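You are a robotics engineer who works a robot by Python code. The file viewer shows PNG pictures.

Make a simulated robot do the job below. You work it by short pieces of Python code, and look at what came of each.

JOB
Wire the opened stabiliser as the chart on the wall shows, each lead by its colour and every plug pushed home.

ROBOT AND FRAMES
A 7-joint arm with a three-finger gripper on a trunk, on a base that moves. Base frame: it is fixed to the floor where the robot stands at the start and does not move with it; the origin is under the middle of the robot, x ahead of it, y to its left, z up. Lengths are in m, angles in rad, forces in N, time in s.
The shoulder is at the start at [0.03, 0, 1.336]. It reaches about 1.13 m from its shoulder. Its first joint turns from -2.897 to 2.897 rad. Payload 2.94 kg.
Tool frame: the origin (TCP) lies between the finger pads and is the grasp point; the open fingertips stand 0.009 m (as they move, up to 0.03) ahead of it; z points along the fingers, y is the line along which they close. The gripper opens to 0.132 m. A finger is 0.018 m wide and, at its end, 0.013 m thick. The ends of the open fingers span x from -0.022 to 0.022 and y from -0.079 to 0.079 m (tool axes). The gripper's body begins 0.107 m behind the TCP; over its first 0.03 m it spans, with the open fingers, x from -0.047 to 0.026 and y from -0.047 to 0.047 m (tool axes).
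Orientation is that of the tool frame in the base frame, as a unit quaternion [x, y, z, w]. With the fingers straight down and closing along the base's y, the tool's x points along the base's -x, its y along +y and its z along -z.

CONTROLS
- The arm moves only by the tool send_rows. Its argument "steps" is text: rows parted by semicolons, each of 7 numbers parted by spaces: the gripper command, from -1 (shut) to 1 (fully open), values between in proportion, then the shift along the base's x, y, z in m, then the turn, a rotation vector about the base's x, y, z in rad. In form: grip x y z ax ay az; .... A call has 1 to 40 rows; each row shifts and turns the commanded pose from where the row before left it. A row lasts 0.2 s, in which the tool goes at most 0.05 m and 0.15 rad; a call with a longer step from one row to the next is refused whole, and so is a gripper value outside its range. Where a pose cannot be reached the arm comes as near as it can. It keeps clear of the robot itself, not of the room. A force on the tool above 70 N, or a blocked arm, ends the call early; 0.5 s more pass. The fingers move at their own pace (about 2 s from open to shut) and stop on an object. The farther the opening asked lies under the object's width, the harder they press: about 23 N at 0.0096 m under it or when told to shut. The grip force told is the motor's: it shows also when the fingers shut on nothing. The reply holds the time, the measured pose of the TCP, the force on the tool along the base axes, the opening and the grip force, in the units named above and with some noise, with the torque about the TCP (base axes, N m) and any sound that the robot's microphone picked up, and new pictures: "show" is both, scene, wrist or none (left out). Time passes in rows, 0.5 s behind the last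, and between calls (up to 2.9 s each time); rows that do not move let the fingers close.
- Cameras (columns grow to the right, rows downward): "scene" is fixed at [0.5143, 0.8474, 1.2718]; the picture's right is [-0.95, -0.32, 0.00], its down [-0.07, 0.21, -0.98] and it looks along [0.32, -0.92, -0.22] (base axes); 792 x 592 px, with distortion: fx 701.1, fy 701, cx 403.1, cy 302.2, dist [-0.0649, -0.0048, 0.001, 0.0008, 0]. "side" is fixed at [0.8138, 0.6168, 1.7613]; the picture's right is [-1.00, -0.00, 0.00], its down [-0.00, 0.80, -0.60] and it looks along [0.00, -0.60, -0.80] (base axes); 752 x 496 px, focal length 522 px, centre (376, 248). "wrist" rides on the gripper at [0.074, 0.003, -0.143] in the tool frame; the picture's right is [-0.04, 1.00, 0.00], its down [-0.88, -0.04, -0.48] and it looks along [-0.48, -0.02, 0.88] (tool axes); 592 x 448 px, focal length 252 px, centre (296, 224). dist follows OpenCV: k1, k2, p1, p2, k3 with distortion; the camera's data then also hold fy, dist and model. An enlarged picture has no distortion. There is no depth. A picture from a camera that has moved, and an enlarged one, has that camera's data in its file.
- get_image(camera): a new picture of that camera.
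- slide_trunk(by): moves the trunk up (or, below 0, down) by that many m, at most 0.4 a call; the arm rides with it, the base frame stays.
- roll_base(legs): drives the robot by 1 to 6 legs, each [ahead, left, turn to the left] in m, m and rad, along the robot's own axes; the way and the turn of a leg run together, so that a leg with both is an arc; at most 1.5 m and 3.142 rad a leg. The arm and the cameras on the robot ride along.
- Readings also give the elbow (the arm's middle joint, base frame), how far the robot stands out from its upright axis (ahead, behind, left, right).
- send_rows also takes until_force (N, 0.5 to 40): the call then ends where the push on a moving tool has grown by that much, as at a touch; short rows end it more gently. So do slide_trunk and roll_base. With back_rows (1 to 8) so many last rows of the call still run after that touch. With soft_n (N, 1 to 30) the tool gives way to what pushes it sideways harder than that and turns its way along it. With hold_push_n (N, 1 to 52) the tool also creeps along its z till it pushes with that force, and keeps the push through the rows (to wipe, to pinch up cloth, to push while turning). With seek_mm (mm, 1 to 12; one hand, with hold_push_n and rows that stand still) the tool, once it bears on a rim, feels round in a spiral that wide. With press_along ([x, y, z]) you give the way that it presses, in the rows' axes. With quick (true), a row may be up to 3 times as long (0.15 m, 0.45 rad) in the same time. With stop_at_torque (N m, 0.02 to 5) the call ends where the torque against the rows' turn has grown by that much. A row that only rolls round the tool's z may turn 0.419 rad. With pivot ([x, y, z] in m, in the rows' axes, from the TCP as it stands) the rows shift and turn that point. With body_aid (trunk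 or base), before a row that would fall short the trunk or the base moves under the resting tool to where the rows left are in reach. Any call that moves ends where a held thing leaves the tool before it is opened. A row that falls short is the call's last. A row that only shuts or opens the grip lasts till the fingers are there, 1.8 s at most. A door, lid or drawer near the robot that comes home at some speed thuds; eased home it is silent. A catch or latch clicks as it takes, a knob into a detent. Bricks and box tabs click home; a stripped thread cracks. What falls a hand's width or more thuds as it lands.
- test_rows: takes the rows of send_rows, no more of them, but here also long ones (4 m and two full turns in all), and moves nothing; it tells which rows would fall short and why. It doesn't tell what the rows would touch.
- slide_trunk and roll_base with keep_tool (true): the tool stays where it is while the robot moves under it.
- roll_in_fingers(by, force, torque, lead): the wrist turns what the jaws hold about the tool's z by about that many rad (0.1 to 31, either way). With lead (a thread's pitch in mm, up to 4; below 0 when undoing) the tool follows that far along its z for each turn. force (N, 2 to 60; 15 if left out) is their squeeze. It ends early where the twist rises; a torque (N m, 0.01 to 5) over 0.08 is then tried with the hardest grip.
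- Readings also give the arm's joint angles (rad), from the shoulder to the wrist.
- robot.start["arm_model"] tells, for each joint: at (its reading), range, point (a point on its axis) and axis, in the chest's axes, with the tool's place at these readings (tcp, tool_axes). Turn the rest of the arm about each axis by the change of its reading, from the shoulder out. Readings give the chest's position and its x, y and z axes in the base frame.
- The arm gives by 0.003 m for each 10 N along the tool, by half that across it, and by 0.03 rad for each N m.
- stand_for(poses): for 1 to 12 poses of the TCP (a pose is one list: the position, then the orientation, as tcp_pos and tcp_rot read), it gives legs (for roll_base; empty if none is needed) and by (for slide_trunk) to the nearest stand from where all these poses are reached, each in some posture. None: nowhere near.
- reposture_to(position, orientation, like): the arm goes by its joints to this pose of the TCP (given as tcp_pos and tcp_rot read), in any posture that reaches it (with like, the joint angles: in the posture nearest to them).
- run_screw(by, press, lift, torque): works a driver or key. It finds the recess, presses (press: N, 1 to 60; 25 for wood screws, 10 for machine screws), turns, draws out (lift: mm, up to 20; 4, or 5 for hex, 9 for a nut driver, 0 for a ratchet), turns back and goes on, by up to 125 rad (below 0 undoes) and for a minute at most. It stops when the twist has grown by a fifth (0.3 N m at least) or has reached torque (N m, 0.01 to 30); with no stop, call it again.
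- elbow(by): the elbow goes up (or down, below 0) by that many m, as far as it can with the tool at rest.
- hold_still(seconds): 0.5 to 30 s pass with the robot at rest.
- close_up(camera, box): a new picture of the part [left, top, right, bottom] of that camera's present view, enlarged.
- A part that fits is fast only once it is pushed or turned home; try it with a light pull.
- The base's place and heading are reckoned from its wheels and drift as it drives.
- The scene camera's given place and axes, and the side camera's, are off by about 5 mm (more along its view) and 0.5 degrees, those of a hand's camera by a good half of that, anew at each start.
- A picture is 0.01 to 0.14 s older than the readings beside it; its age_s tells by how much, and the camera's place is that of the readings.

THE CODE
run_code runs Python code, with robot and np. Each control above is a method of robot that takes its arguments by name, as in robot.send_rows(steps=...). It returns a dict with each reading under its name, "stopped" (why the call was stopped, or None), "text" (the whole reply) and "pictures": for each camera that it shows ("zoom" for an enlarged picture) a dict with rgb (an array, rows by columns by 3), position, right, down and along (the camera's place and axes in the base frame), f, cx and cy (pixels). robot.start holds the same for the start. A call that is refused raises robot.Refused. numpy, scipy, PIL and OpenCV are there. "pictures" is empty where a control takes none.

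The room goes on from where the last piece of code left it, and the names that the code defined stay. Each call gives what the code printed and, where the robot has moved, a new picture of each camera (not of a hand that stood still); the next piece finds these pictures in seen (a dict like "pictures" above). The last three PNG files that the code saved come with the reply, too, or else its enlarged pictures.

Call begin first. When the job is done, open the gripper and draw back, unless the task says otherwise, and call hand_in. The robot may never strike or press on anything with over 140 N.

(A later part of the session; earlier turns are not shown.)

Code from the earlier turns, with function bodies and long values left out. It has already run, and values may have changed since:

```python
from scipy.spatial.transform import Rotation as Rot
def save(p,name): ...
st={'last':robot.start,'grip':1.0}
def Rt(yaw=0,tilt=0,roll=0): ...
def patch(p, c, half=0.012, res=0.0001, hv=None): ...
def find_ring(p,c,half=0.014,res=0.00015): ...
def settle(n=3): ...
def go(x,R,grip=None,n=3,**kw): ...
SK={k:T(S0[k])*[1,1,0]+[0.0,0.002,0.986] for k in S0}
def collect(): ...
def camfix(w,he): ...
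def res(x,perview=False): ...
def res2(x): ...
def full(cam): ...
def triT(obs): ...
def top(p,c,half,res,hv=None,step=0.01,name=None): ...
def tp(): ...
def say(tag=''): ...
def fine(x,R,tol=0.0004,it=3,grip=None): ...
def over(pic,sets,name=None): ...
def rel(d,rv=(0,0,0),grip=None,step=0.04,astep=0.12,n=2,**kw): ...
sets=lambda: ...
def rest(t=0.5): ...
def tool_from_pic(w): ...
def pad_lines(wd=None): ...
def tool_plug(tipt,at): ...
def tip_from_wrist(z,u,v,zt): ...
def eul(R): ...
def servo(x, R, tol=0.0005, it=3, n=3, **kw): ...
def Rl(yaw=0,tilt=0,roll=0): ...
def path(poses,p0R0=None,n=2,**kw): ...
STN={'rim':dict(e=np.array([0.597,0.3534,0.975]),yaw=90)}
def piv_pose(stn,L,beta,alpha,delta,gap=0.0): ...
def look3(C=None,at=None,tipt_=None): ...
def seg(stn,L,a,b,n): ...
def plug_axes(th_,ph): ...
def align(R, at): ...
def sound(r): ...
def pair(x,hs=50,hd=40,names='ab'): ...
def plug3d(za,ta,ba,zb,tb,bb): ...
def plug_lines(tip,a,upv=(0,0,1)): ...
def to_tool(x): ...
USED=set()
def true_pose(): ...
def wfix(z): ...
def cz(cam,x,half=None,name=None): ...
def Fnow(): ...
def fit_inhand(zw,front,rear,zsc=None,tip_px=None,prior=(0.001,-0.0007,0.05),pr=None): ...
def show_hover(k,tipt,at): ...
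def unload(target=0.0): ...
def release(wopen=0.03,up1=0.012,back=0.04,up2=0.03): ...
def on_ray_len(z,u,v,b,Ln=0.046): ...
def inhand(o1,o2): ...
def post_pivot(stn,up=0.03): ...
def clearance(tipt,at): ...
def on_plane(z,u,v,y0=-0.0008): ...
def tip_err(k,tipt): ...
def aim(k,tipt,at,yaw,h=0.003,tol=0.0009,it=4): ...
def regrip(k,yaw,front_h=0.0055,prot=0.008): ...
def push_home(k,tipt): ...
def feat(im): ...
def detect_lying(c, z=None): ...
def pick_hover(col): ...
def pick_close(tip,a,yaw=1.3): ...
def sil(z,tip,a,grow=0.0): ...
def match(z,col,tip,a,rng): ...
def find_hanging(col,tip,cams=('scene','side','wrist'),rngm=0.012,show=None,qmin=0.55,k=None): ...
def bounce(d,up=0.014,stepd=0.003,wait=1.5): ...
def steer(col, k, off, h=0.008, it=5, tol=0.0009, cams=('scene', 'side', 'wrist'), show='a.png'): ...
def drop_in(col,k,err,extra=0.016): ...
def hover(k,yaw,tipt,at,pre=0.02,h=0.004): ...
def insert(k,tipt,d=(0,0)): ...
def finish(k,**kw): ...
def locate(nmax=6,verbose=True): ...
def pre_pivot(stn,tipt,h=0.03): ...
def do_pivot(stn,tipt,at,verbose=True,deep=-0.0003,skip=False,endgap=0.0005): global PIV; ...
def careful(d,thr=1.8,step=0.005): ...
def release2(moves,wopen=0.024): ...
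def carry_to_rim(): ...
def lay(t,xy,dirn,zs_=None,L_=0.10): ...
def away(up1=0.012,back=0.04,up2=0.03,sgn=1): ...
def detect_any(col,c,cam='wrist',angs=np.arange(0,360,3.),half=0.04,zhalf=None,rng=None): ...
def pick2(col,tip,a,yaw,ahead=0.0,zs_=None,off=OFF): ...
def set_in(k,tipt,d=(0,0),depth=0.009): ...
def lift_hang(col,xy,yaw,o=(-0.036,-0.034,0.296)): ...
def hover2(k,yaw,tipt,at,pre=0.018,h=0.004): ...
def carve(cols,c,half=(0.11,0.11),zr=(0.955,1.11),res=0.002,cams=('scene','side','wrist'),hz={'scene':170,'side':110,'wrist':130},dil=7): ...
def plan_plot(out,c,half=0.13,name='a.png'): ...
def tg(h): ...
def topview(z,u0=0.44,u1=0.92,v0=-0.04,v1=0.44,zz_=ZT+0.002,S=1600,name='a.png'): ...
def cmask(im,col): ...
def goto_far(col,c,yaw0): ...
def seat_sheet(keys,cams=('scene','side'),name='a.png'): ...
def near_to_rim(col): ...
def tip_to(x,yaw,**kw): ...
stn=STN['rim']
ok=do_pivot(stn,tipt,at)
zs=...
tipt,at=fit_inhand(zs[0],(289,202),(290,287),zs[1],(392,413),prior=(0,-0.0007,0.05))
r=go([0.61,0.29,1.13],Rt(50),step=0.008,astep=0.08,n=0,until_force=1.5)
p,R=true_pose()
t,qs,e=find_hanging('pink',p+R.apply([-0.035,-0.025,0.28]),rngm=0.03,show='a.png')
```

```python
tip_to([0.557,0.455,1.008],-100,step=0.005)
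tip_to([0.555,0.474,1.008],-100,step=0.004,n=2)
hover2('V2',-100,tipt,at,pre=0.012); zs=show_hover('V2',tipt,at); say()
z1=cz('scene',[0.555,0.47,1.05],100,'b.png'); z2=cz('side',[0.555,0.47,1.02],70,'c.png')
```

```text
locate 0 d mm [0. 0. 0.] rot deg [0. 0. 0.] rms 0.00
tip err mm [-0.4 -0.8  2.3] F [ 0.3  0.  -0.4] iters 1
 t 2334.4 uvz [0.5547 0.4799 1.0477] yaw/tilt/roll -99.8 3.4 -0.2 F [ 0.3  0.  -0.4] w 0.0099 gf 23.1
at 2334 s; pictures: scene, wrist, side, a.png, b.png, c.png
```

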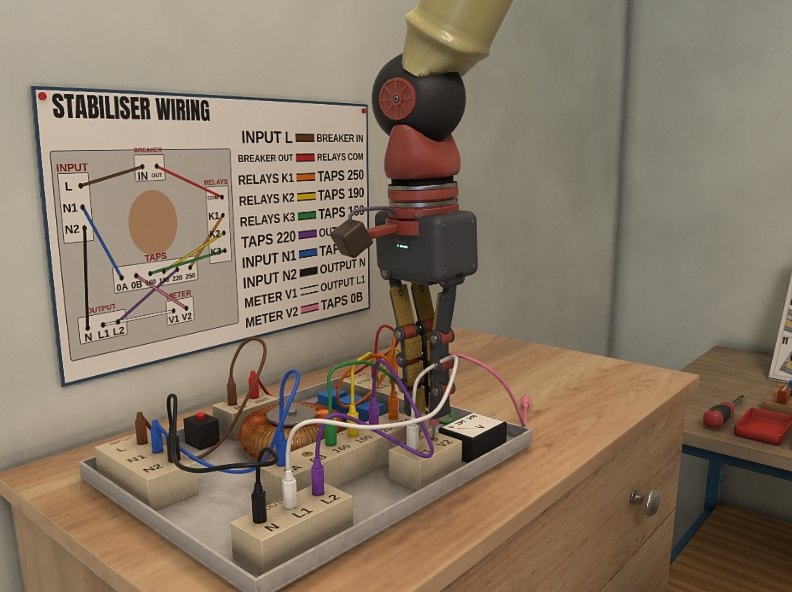

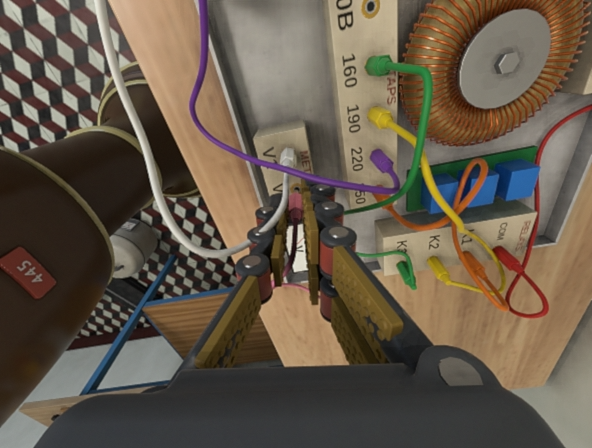

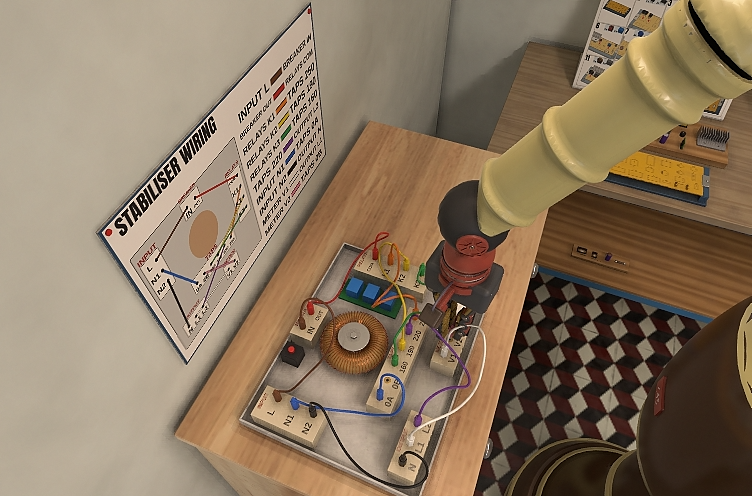

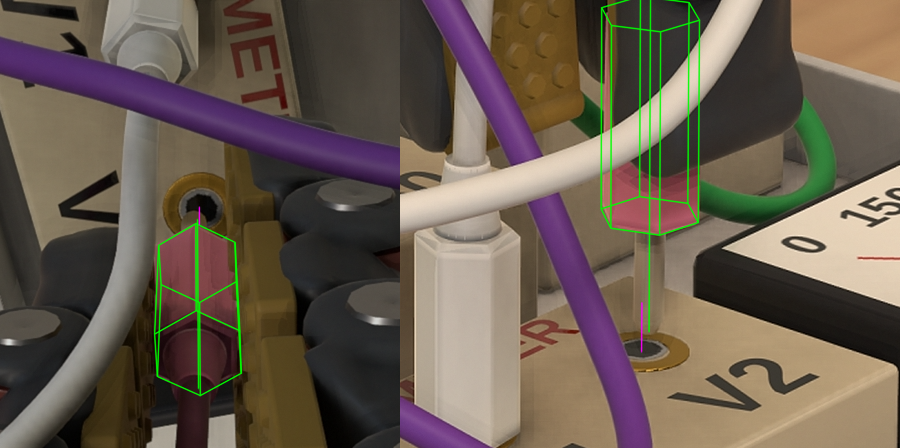

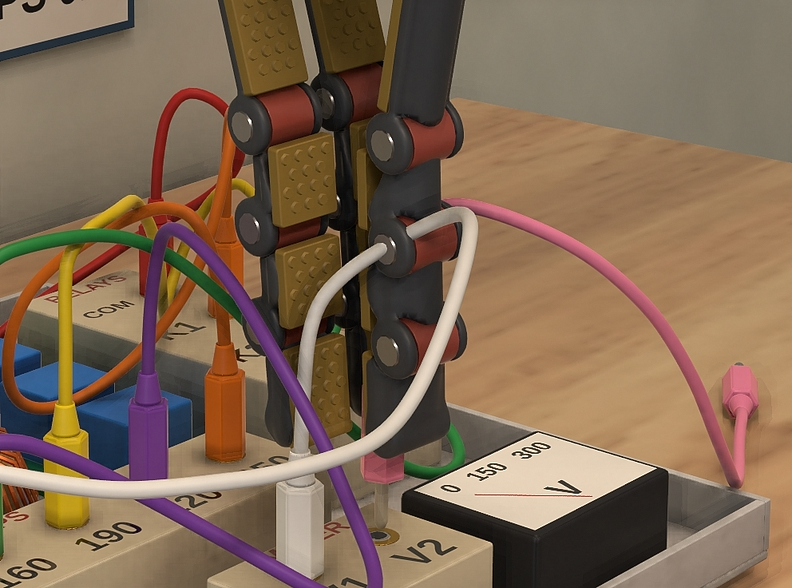

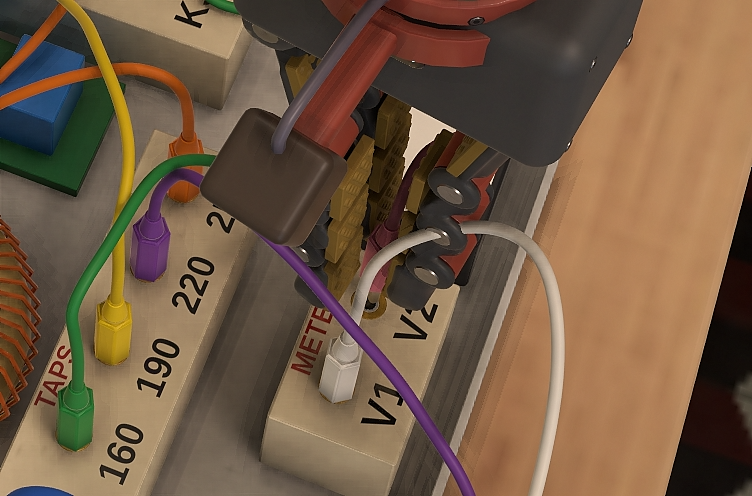

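```python
ok=insert('V2',tipt,(0.0004,0.0007)); print(ok); say()
z1=cz('scene',SK['V2']+[0,0,0.025],60,'b.png'); z2=cz('wrist',SK['V2']+[0,0,0.03],90,'c.png')
```

```text
entered [ 1.2  0.2 -3.8] [ 1.9 -1.5  2. ] None
3.0mm [ 0.5 -0.4  3.3] | 4.7mm [ 0.  -1.5  7.2] | 5.2mm [-0.5 -0.4  9.4] | 8.6mm [-2.1  0.1  7.9] SNAP | 10.4mm [-2.3  0.5  9.4] | 10.4mm [-1.  -0.1 13.6]
tip now [  1.5   0.5 -13.7] ['heard: snap'] None
True
 t 2343.5 uvz [0.5571 0.48   1.0305] yaw/tilt/roll -99.8 3.5 -0.1 F [-1.  -0.1 13.6] w 0.0099 gf 22.5
at 2344 s; pictures: scene, wrist, side, b.png, c.png
```

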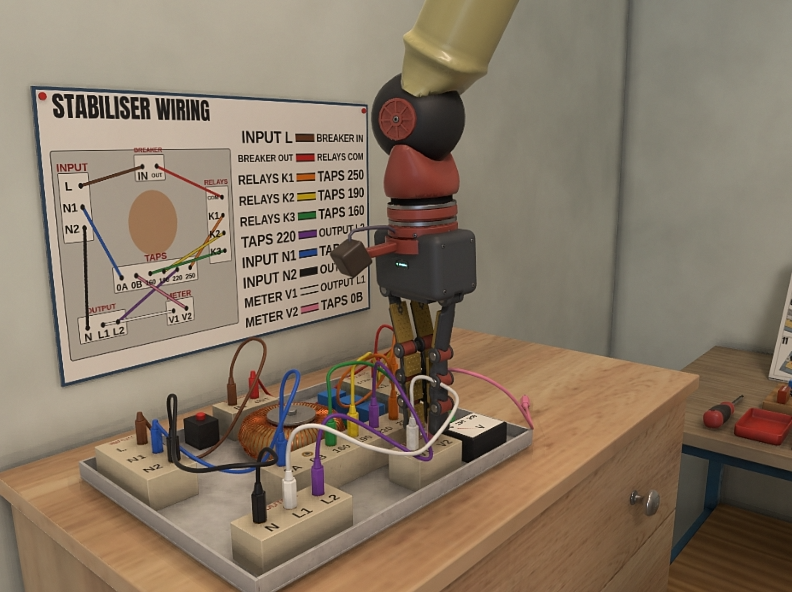

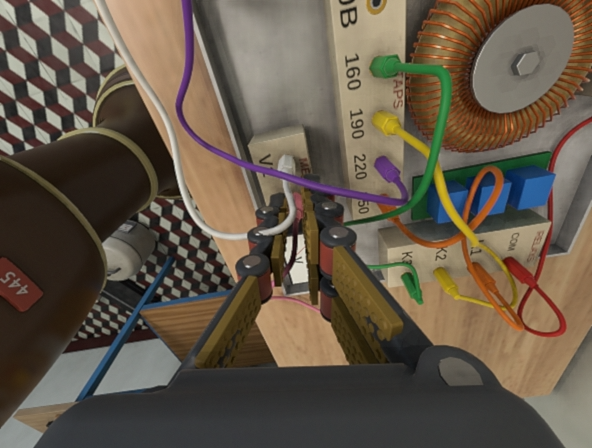

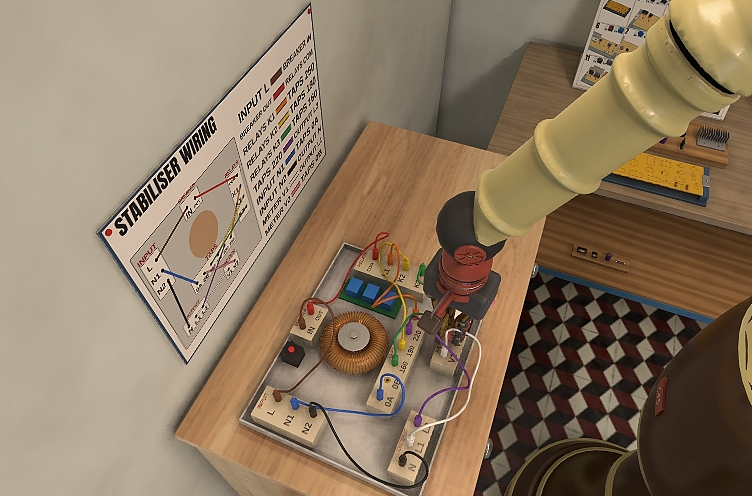

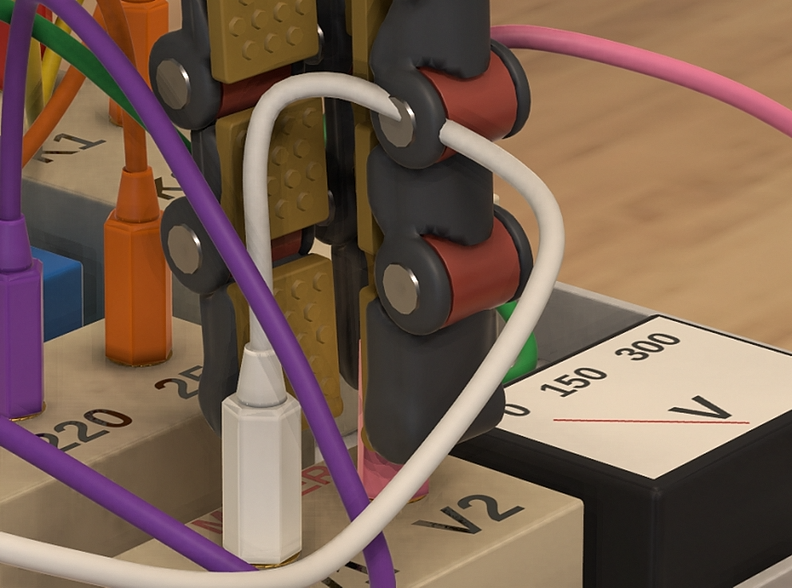

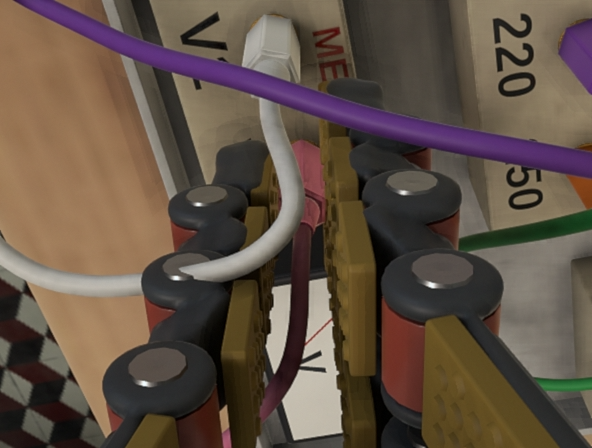

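```python
USED.add('V2')
ex=Rl(-100).apply([1,0,0])
ok=release2([[0,0,0.015],-ex*0.012],wopen=0.017)
z1=cz('scene',SK['V2']+[0,0,0.055],80,'b.png'); z2=cz('wrist',SK['V2']+[0,0,0.05],90,'c.png'); z3=cz('side',SK['V2']+[0,0,0.04],60,'a.png')
```

```text
unloaded F [ 2.9 -1.2 -0.9] [0.5571 0.4801 1.0305]
released t 2350.8 uvz [0.5532 0.4674 1.0453] yaw/tilt/roll -99.8 3.1 -0.3 F [-0.5  0.6 -0.3] w 0.0171 gf 0.0
at 2351 s; pictures: scene, wrist, side, b.png, c.png, a.png
```

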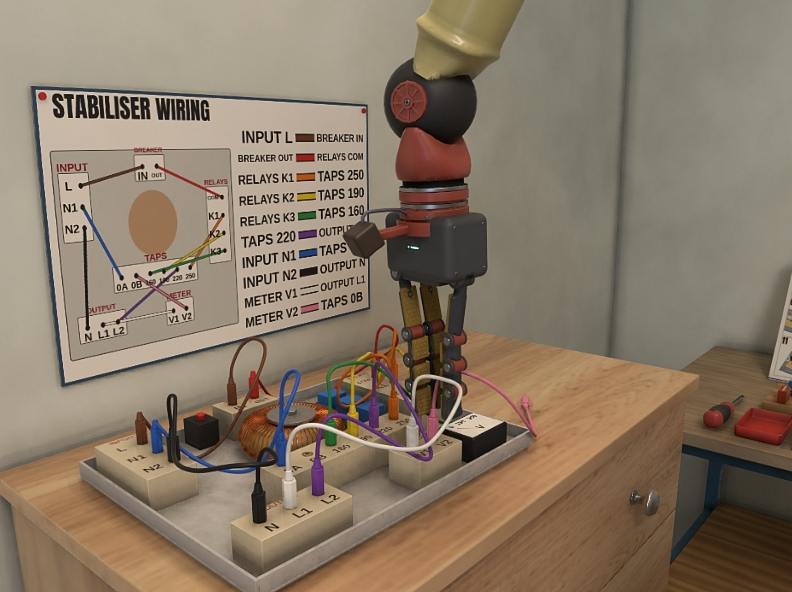

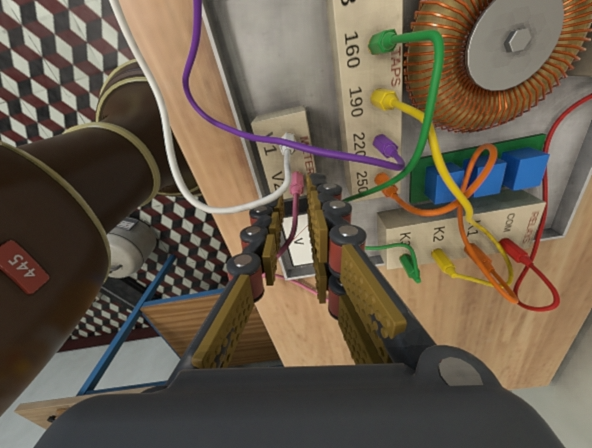

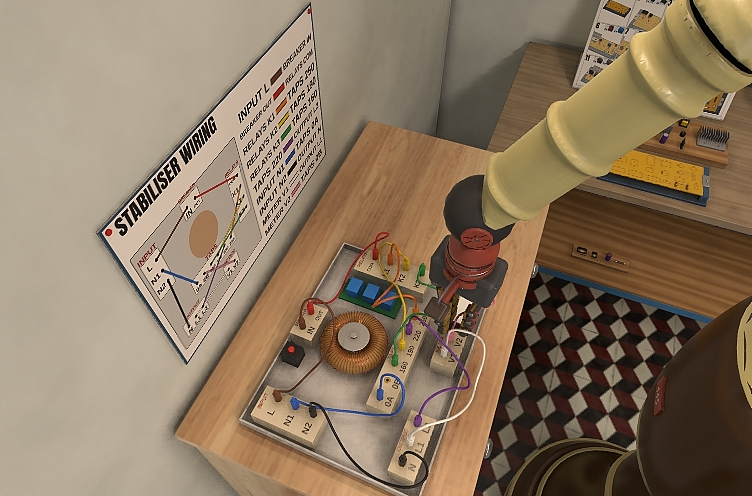

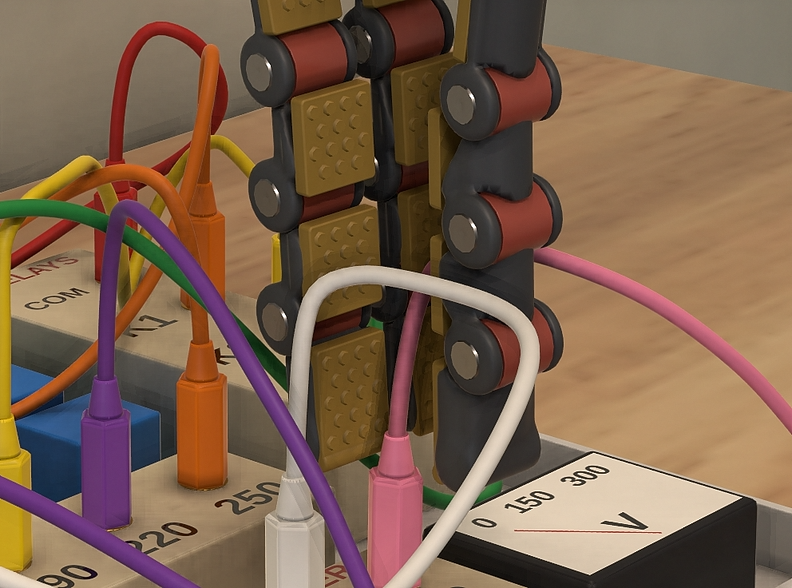

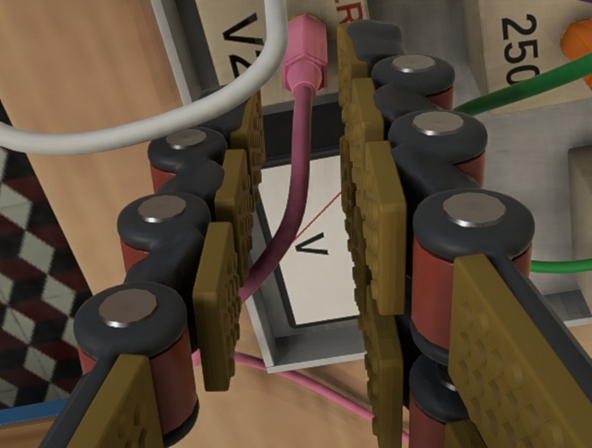

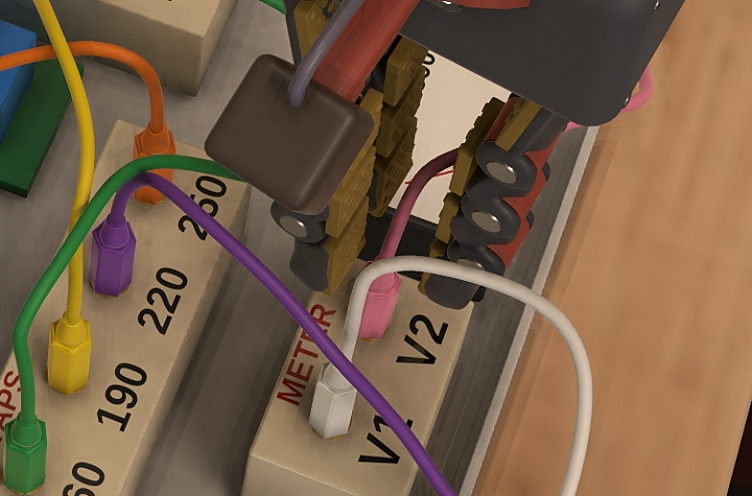

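```python
ey=Rl(-100).apply([0,1,0])
ok=careful(ex*0.002-ey*0.003+[0,0,0.025],thr=1.5,step=0.004); say()
z1=cz('scene',SK['V2']+[0,0,0.055],80,'b.png'); z2=cz('wrist',SK['V2']+[0,0,0.05],90,'c.png')
```

```text
t 2352.7 uvz [0.5505 0.4713 1.0692] yaw/tilt/roll -99.8 3.1 -0.3 F [-0.3  0.2  0.4] w 0.0167 gf 0.0
at 2353 s; pictures: scene, wrist, side, b.png, c.png
```

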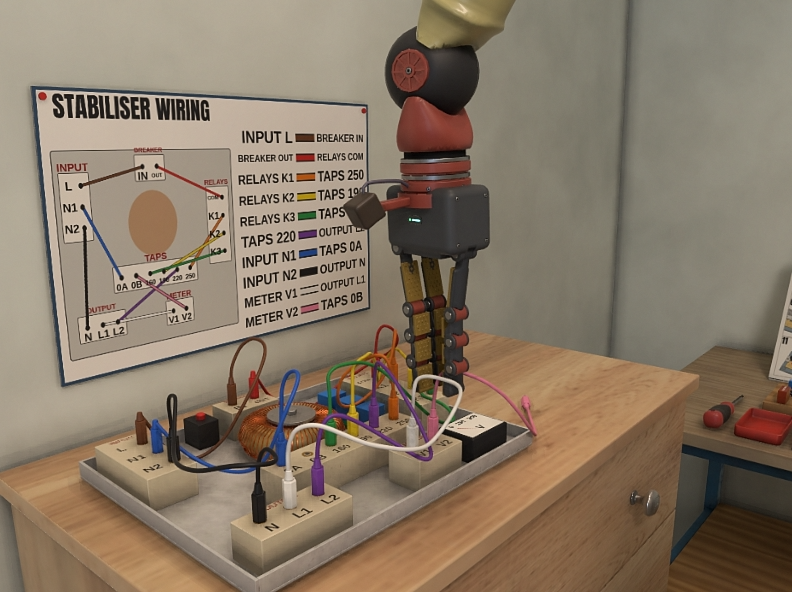

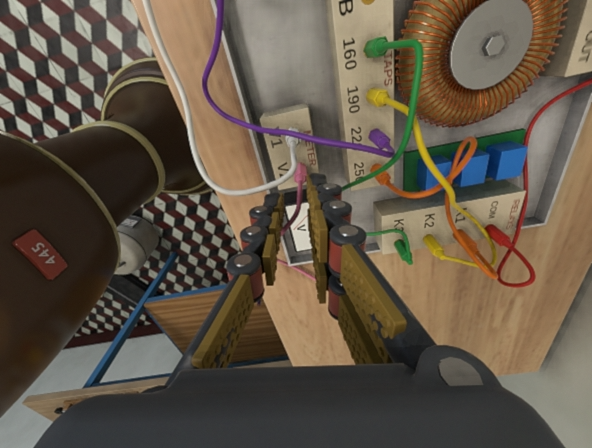

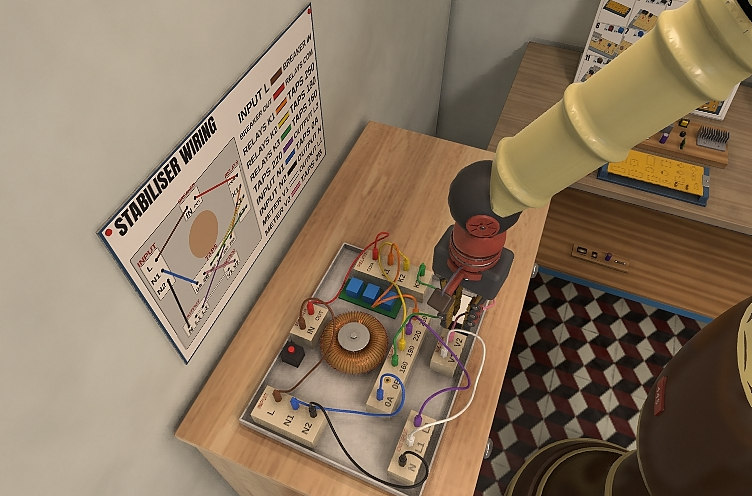

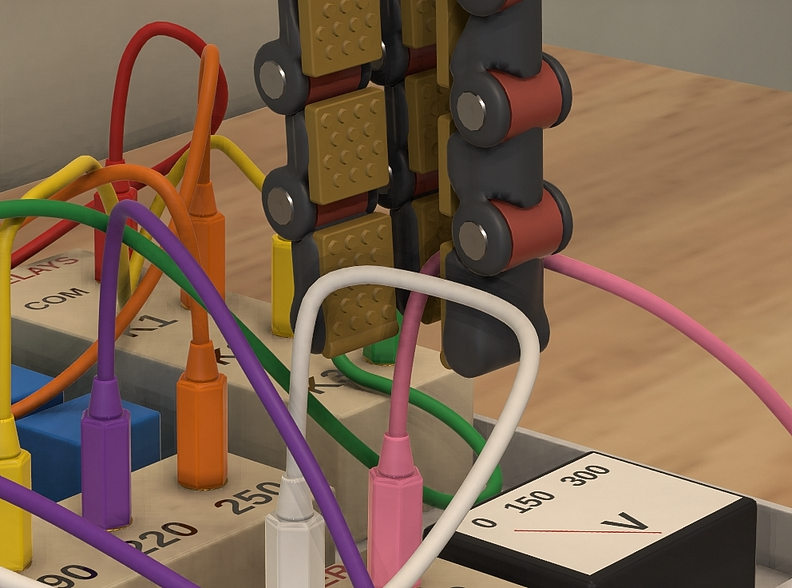

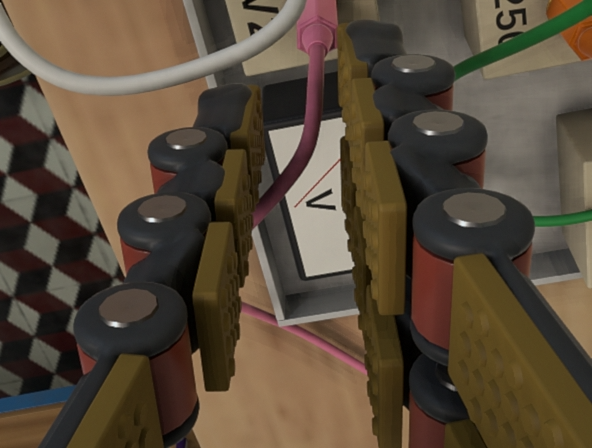

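```python
ok=careful([0,0,0.09],thr=1.5,step=0.008); say()
if ok:
    go([0.58,0.42,1.19],Rt(-50),step=0.02,astep=0.14,n=0)
    go([0.60,0.36,1.19],Rt(10),step=0.02,astep=0.14,n=3)
    st['corr']=(np.zeros(3),Rot.identity()); true_pose()
    out,pics=carve(['pink','green','purple'],(0.58,0.36),half=(0.13,0.22),hz={'scene':190,'side':150,'wrist':200})
    plan_plot(out,(0.58,0.36),half=0.2,name='a.png')
    save(pics[0]['rgb'],'b.png'); save(pics[1]['rgb'],'c.png')
```

```text
t 2356.7 uvz [0.5503 0.4717 1.1618] yaw/tilt/roll -99.8 3.1 -0.3 F [-0.6 -0.3 -0.4] w 0.0167 gf 0.0
at 2361 s; pictures: scene, wrist, side, a.png, b.png, c.png
```

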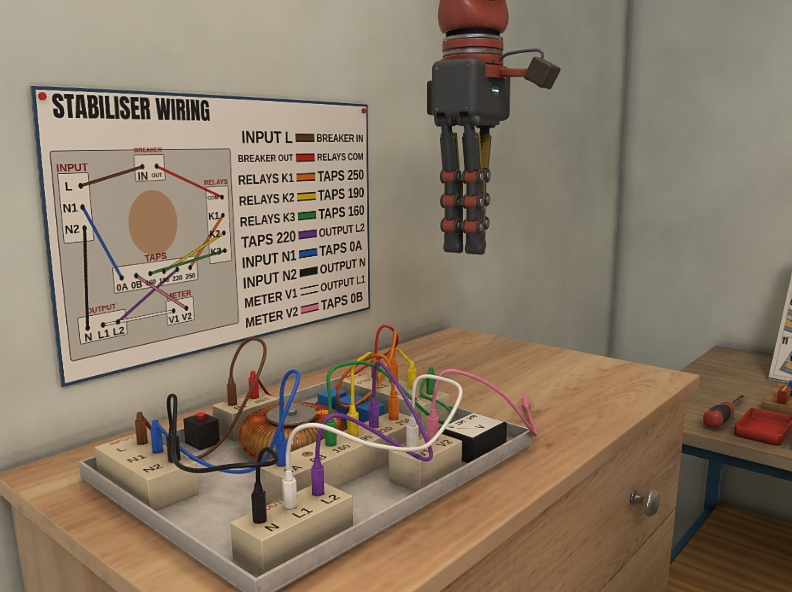

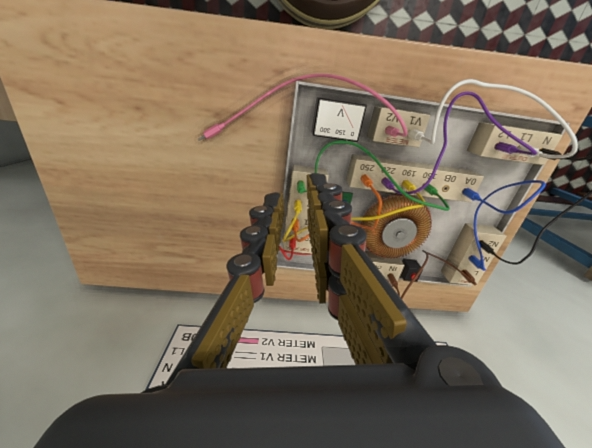

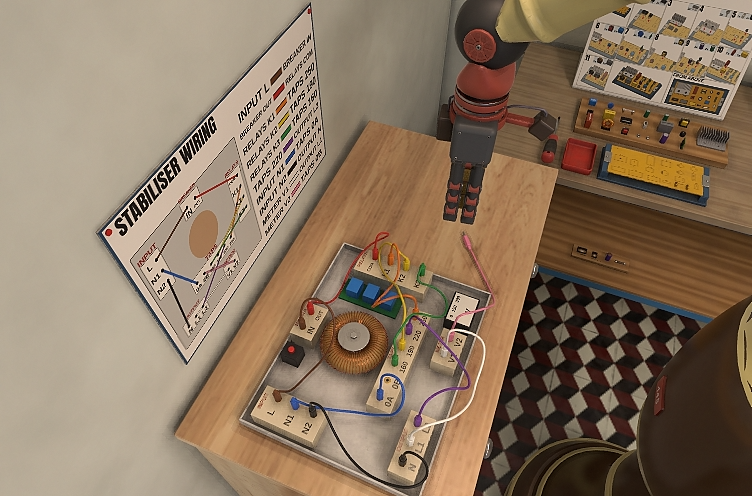

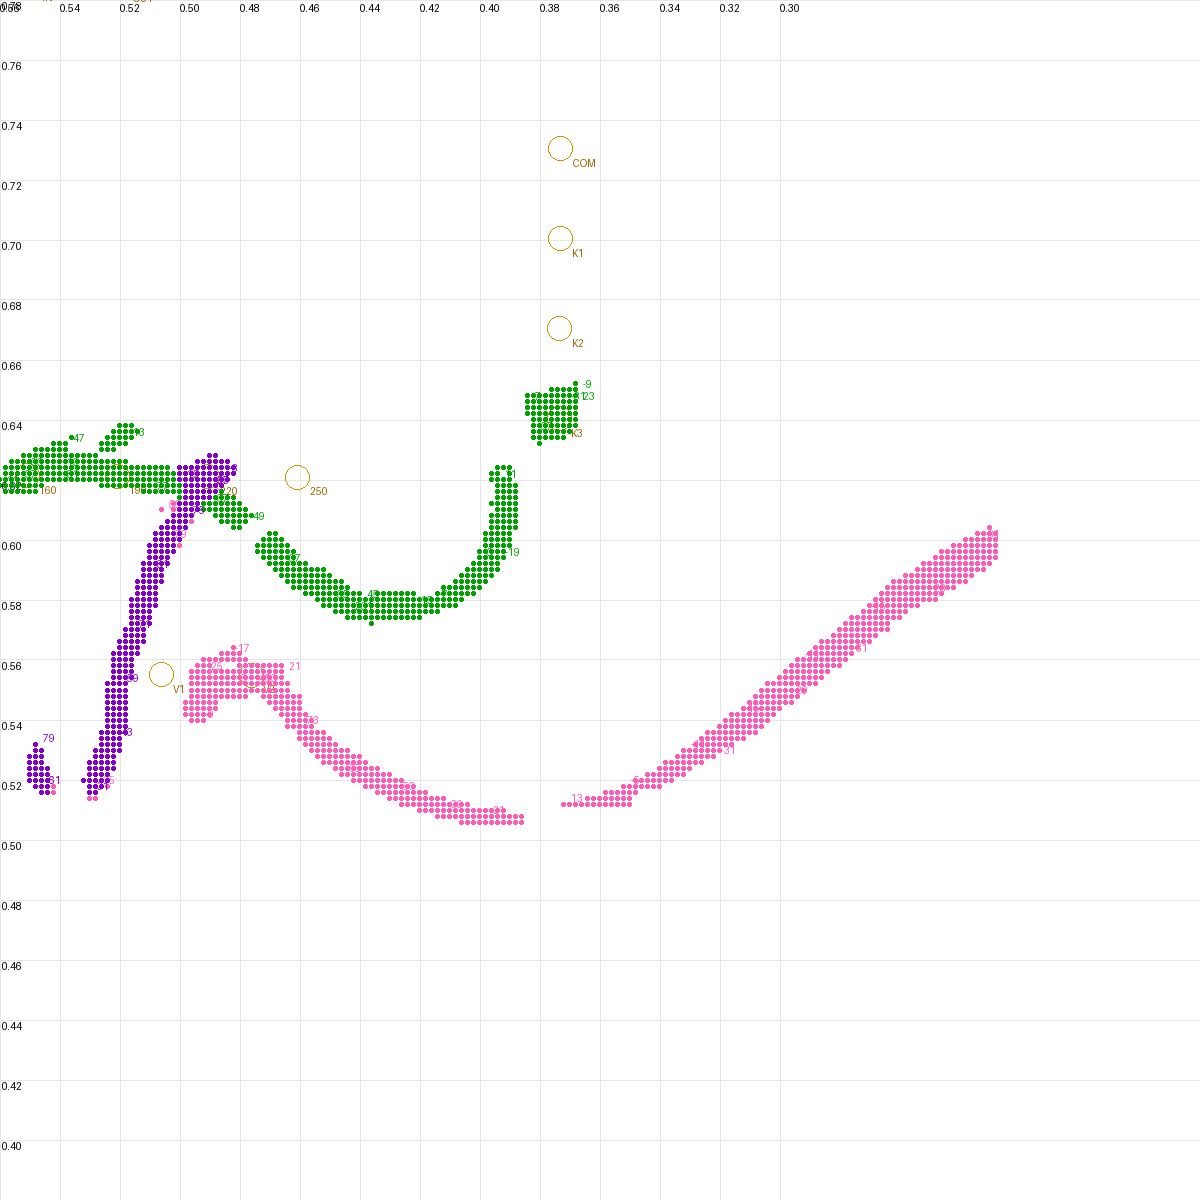

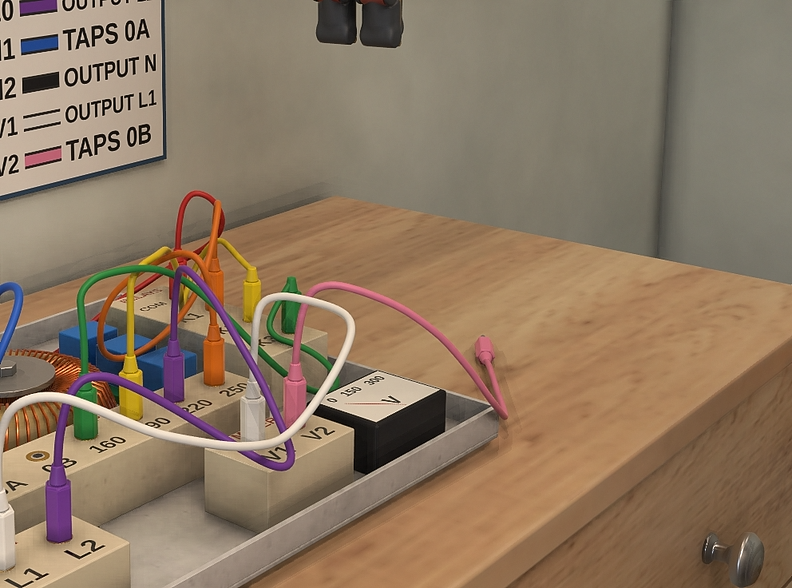

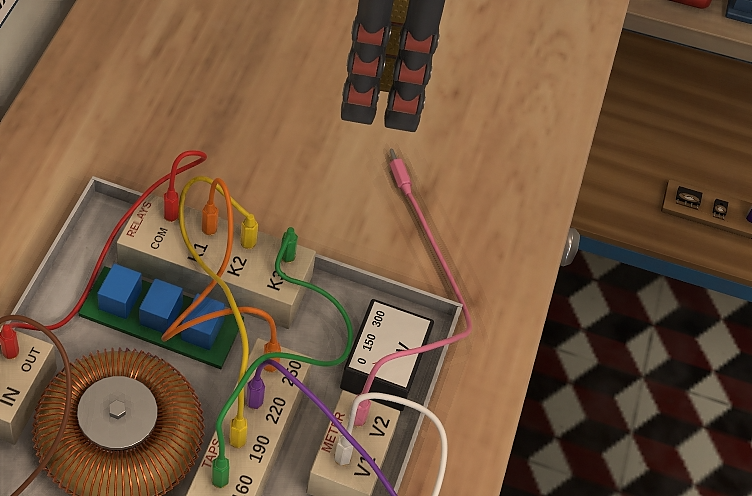

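```python
tip,a,yaw=goto_far('pink',(0.597,0.232),120)
```

```text
t 2365.5 uvz [0.5865 0.248  1.0713] yaw/tilt/roll 120.2 -0.1 0.1 F [ 0.6 -0.1  0.1] w 0.0198 gf 0.0 
[0.6055 0.2209 0.957 ] [ 0.5592 -0.829  -0.    ] 124.0 0.9240121580547113
at 2366 s; pictures: scene, wrist, side, a.png
```

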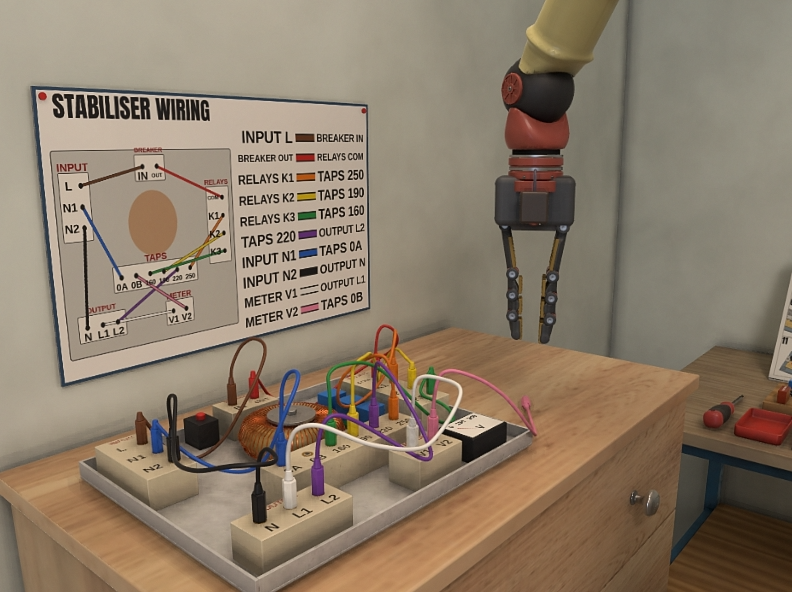

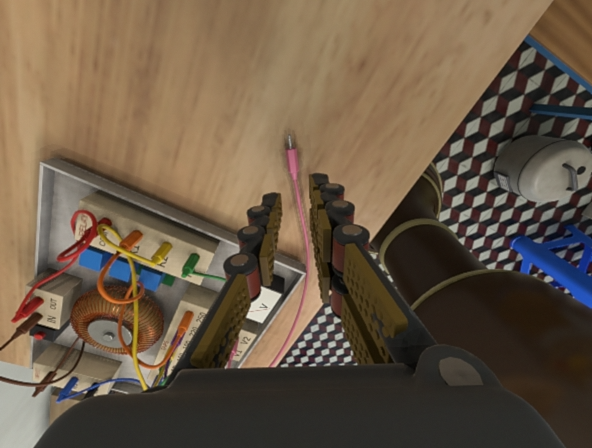

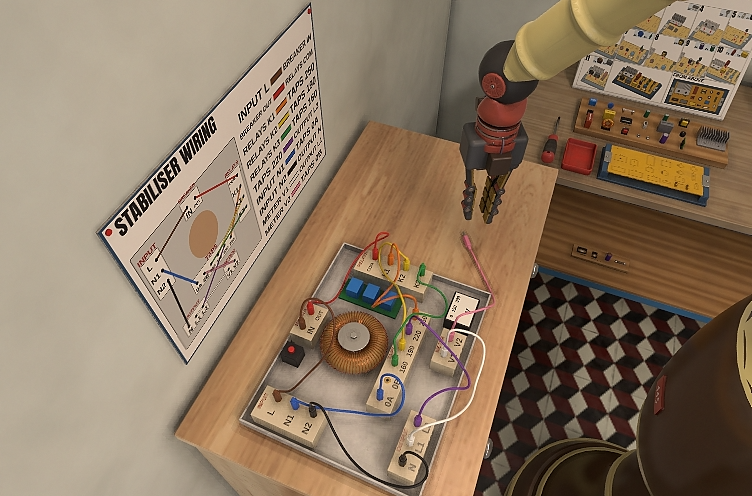

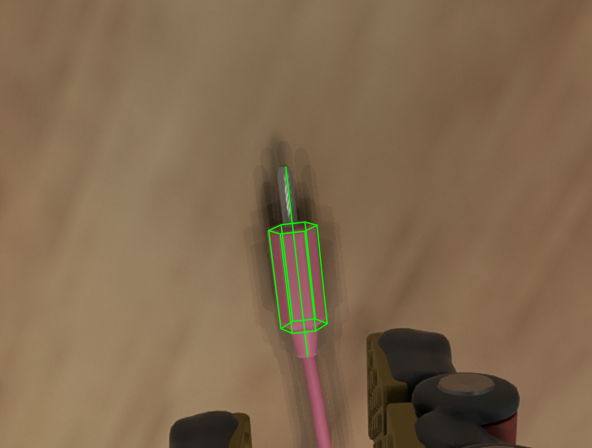

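```python
R1=Rl(yaw); q=tip-R1.apply([0.0285,-0.0007,0]); go([q[0],q[1],1.02],Rt(yaw),step=0.012,n=2); true_pose()
tipt,at=pick2('pink',tip,a,yaw,off=0.0285); print(tipt,at)
p,R=true_pose(); z=cz('wrist',p+R.apply([0,0,0.023]),50); save(over(z,[(tool_plug(tipt,at),(0,255,0))]),'c.png')
```

```text
before closing: tip in tool [ 0.0292 -0.0008  0.0212] yaw 124.0 q 0.65 F [ 0.2 -0.4  0.6]
picked t 2376.0 uvz [0.5904 0.2454 1.0043] yaw/tilt/roll 124.0 0.2 0.1 F [0.3 0.6 0.1] w 0.0116 gf 11.5 
[ 0.0292 -0.0007  0.0225] [1. 0. 0.]
at 2376 s; pictures: scene, wrist, side, c.png
```

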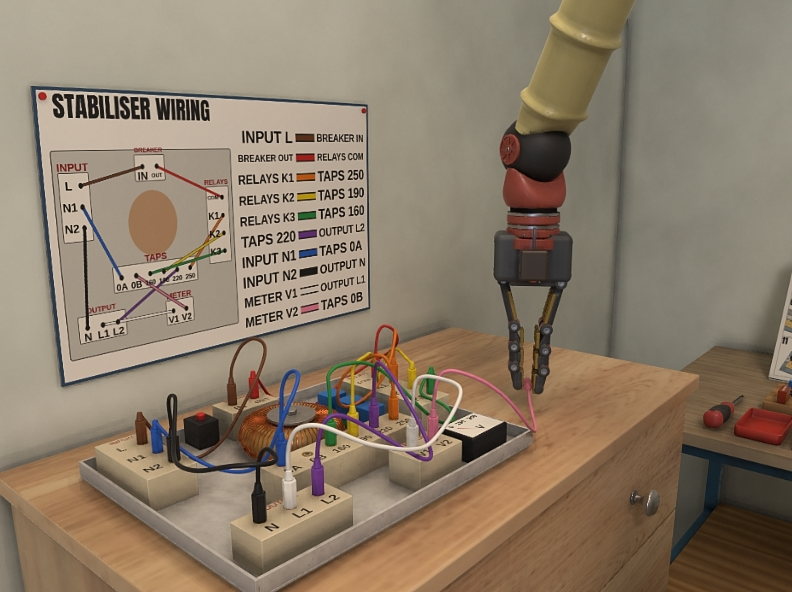

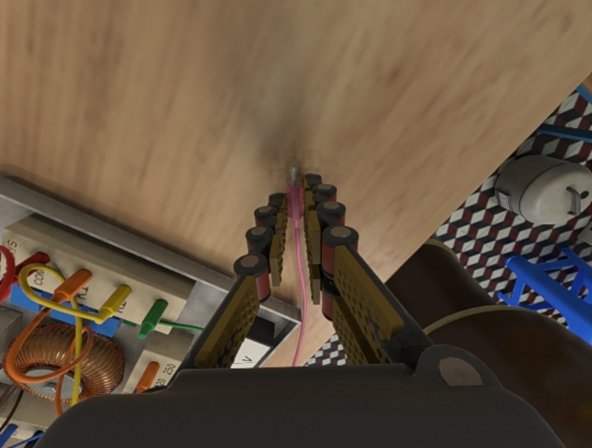

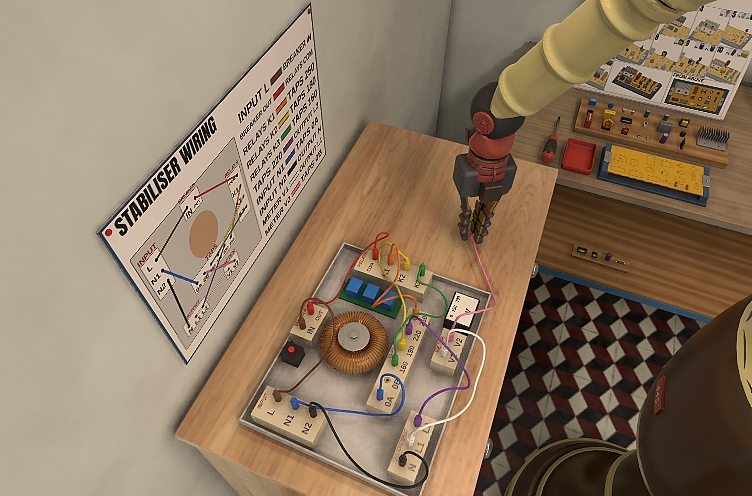

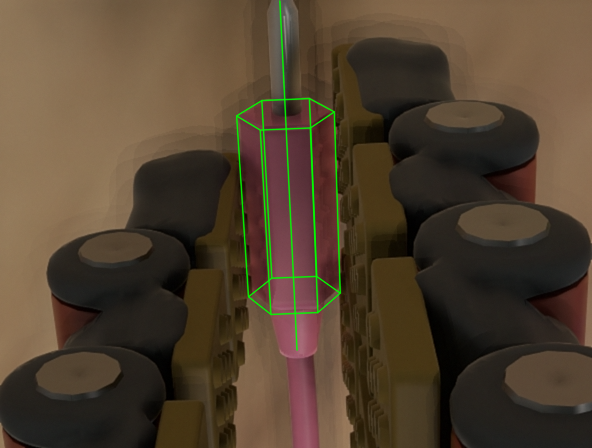

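```python
go([0.595,0.26,1.07],Rt(118),step=0.01,n=0)
go([0.598,0.33,1.09],Rt(92),step=0.01,astep=0.08,n=1)
stn=STN['rim']; pre_pivot(stn,tipt); say()
z1=cz('scene',[0.54,0.40,1.03],130,'b.png'); z2=cz('side',[0.54,0.41,1.02],110,'c.png')
```

```text
locate 0 d mm [0. 0. 0.] rot deg [0. 0. 0.] rms 0.00
 t 2383.3 uvz [0.5964 0.3614 1.0414] yaw/tilt/roll 90.2 49.1 -0.0 F [-0.2 -0.   0.3] w 0.0116 gf 10.9
at 2383 s; pictures: scene, wrist, side, b.png, c.png
```

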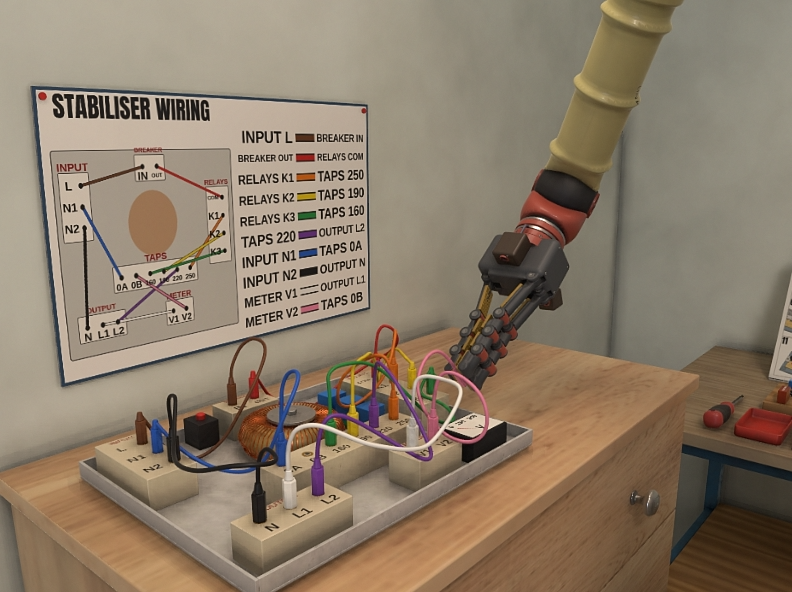

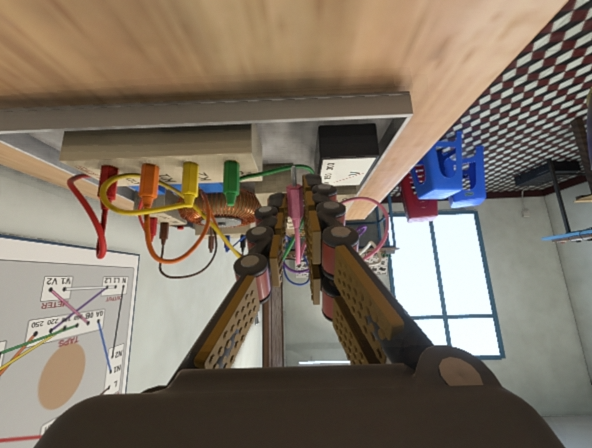

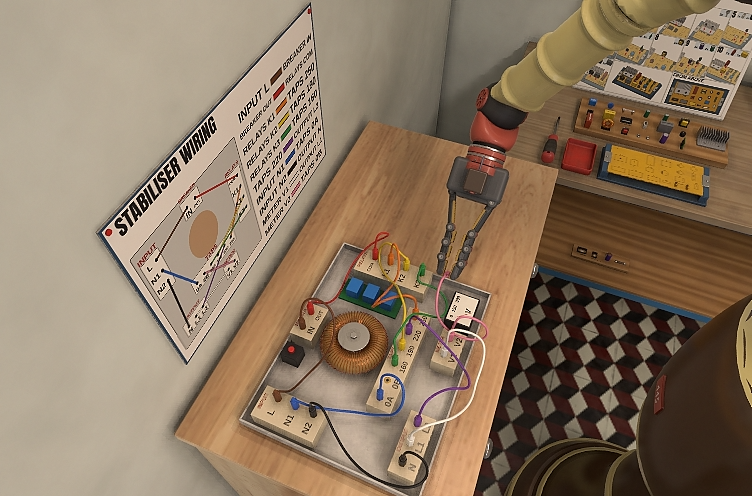

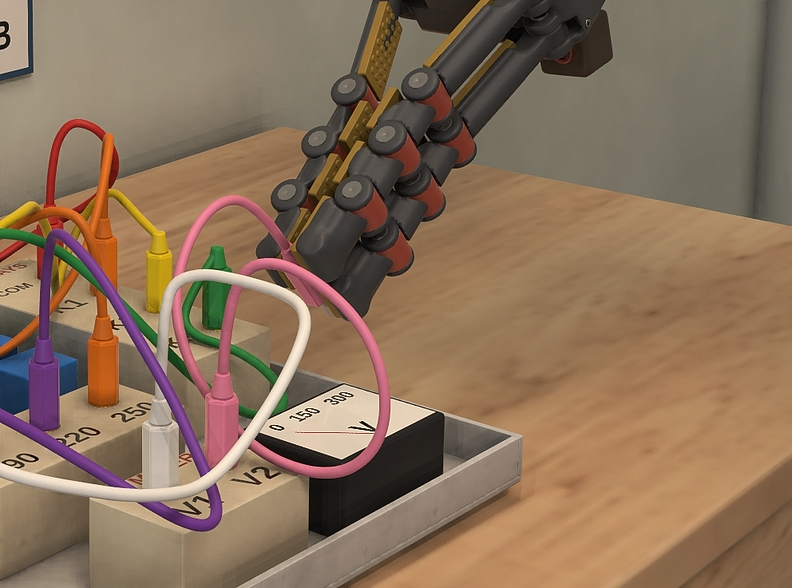

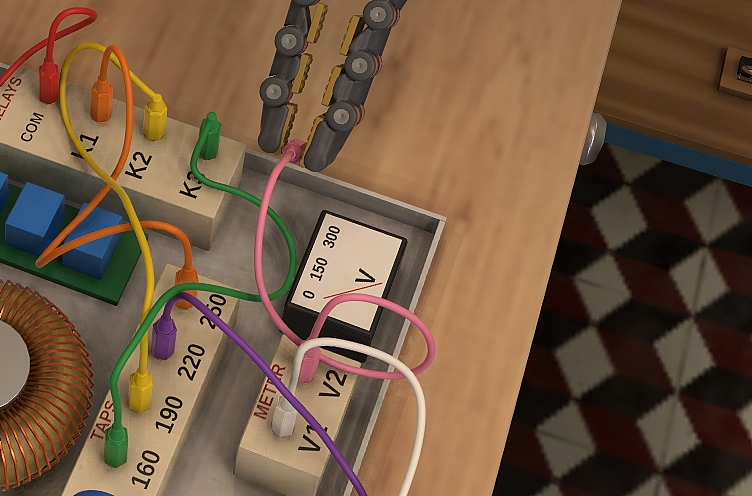

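```python
st['corr']=(np.array([-0.001,0.0003,0.0003]),Rot.identity()); true_pose()
ok=do_pivot(stn,tipt,at)
if ok: zs=post_pivot(stn)
```

```text
start err [-0.2  0.4 -0.2] F [-0.  -0.3 -0.3] | 20: err [-0.8  0.6  0.3] F [0.5 2.5 0.8] w 0.0110 | 42: err [ 0.4  2.  -0.6] F [ 0.1  3.1 -0.8] w 0.0102 | 66: err [-0.1  2.   1.1] F [-0.1  2.1 -0.3] w 0.0102 | 90: err [-1.1 -0.9 -1.9] F [0.  0.8 0.1] w 0.0082
 t 2403.4 uvz [0.5984 0.3598 1.0472] yaw/tilt/roll 90.1 -0.3 0.0 F [-0.2 -0.2 -0. ] w 0.0079 gf 4.7 
locate 0 d mm [0. 0. 0.] rot deg [0. 0. 0.] rms 0.00
at 2403 s; pictures: scene, wrist, side, a.png, b.png
```

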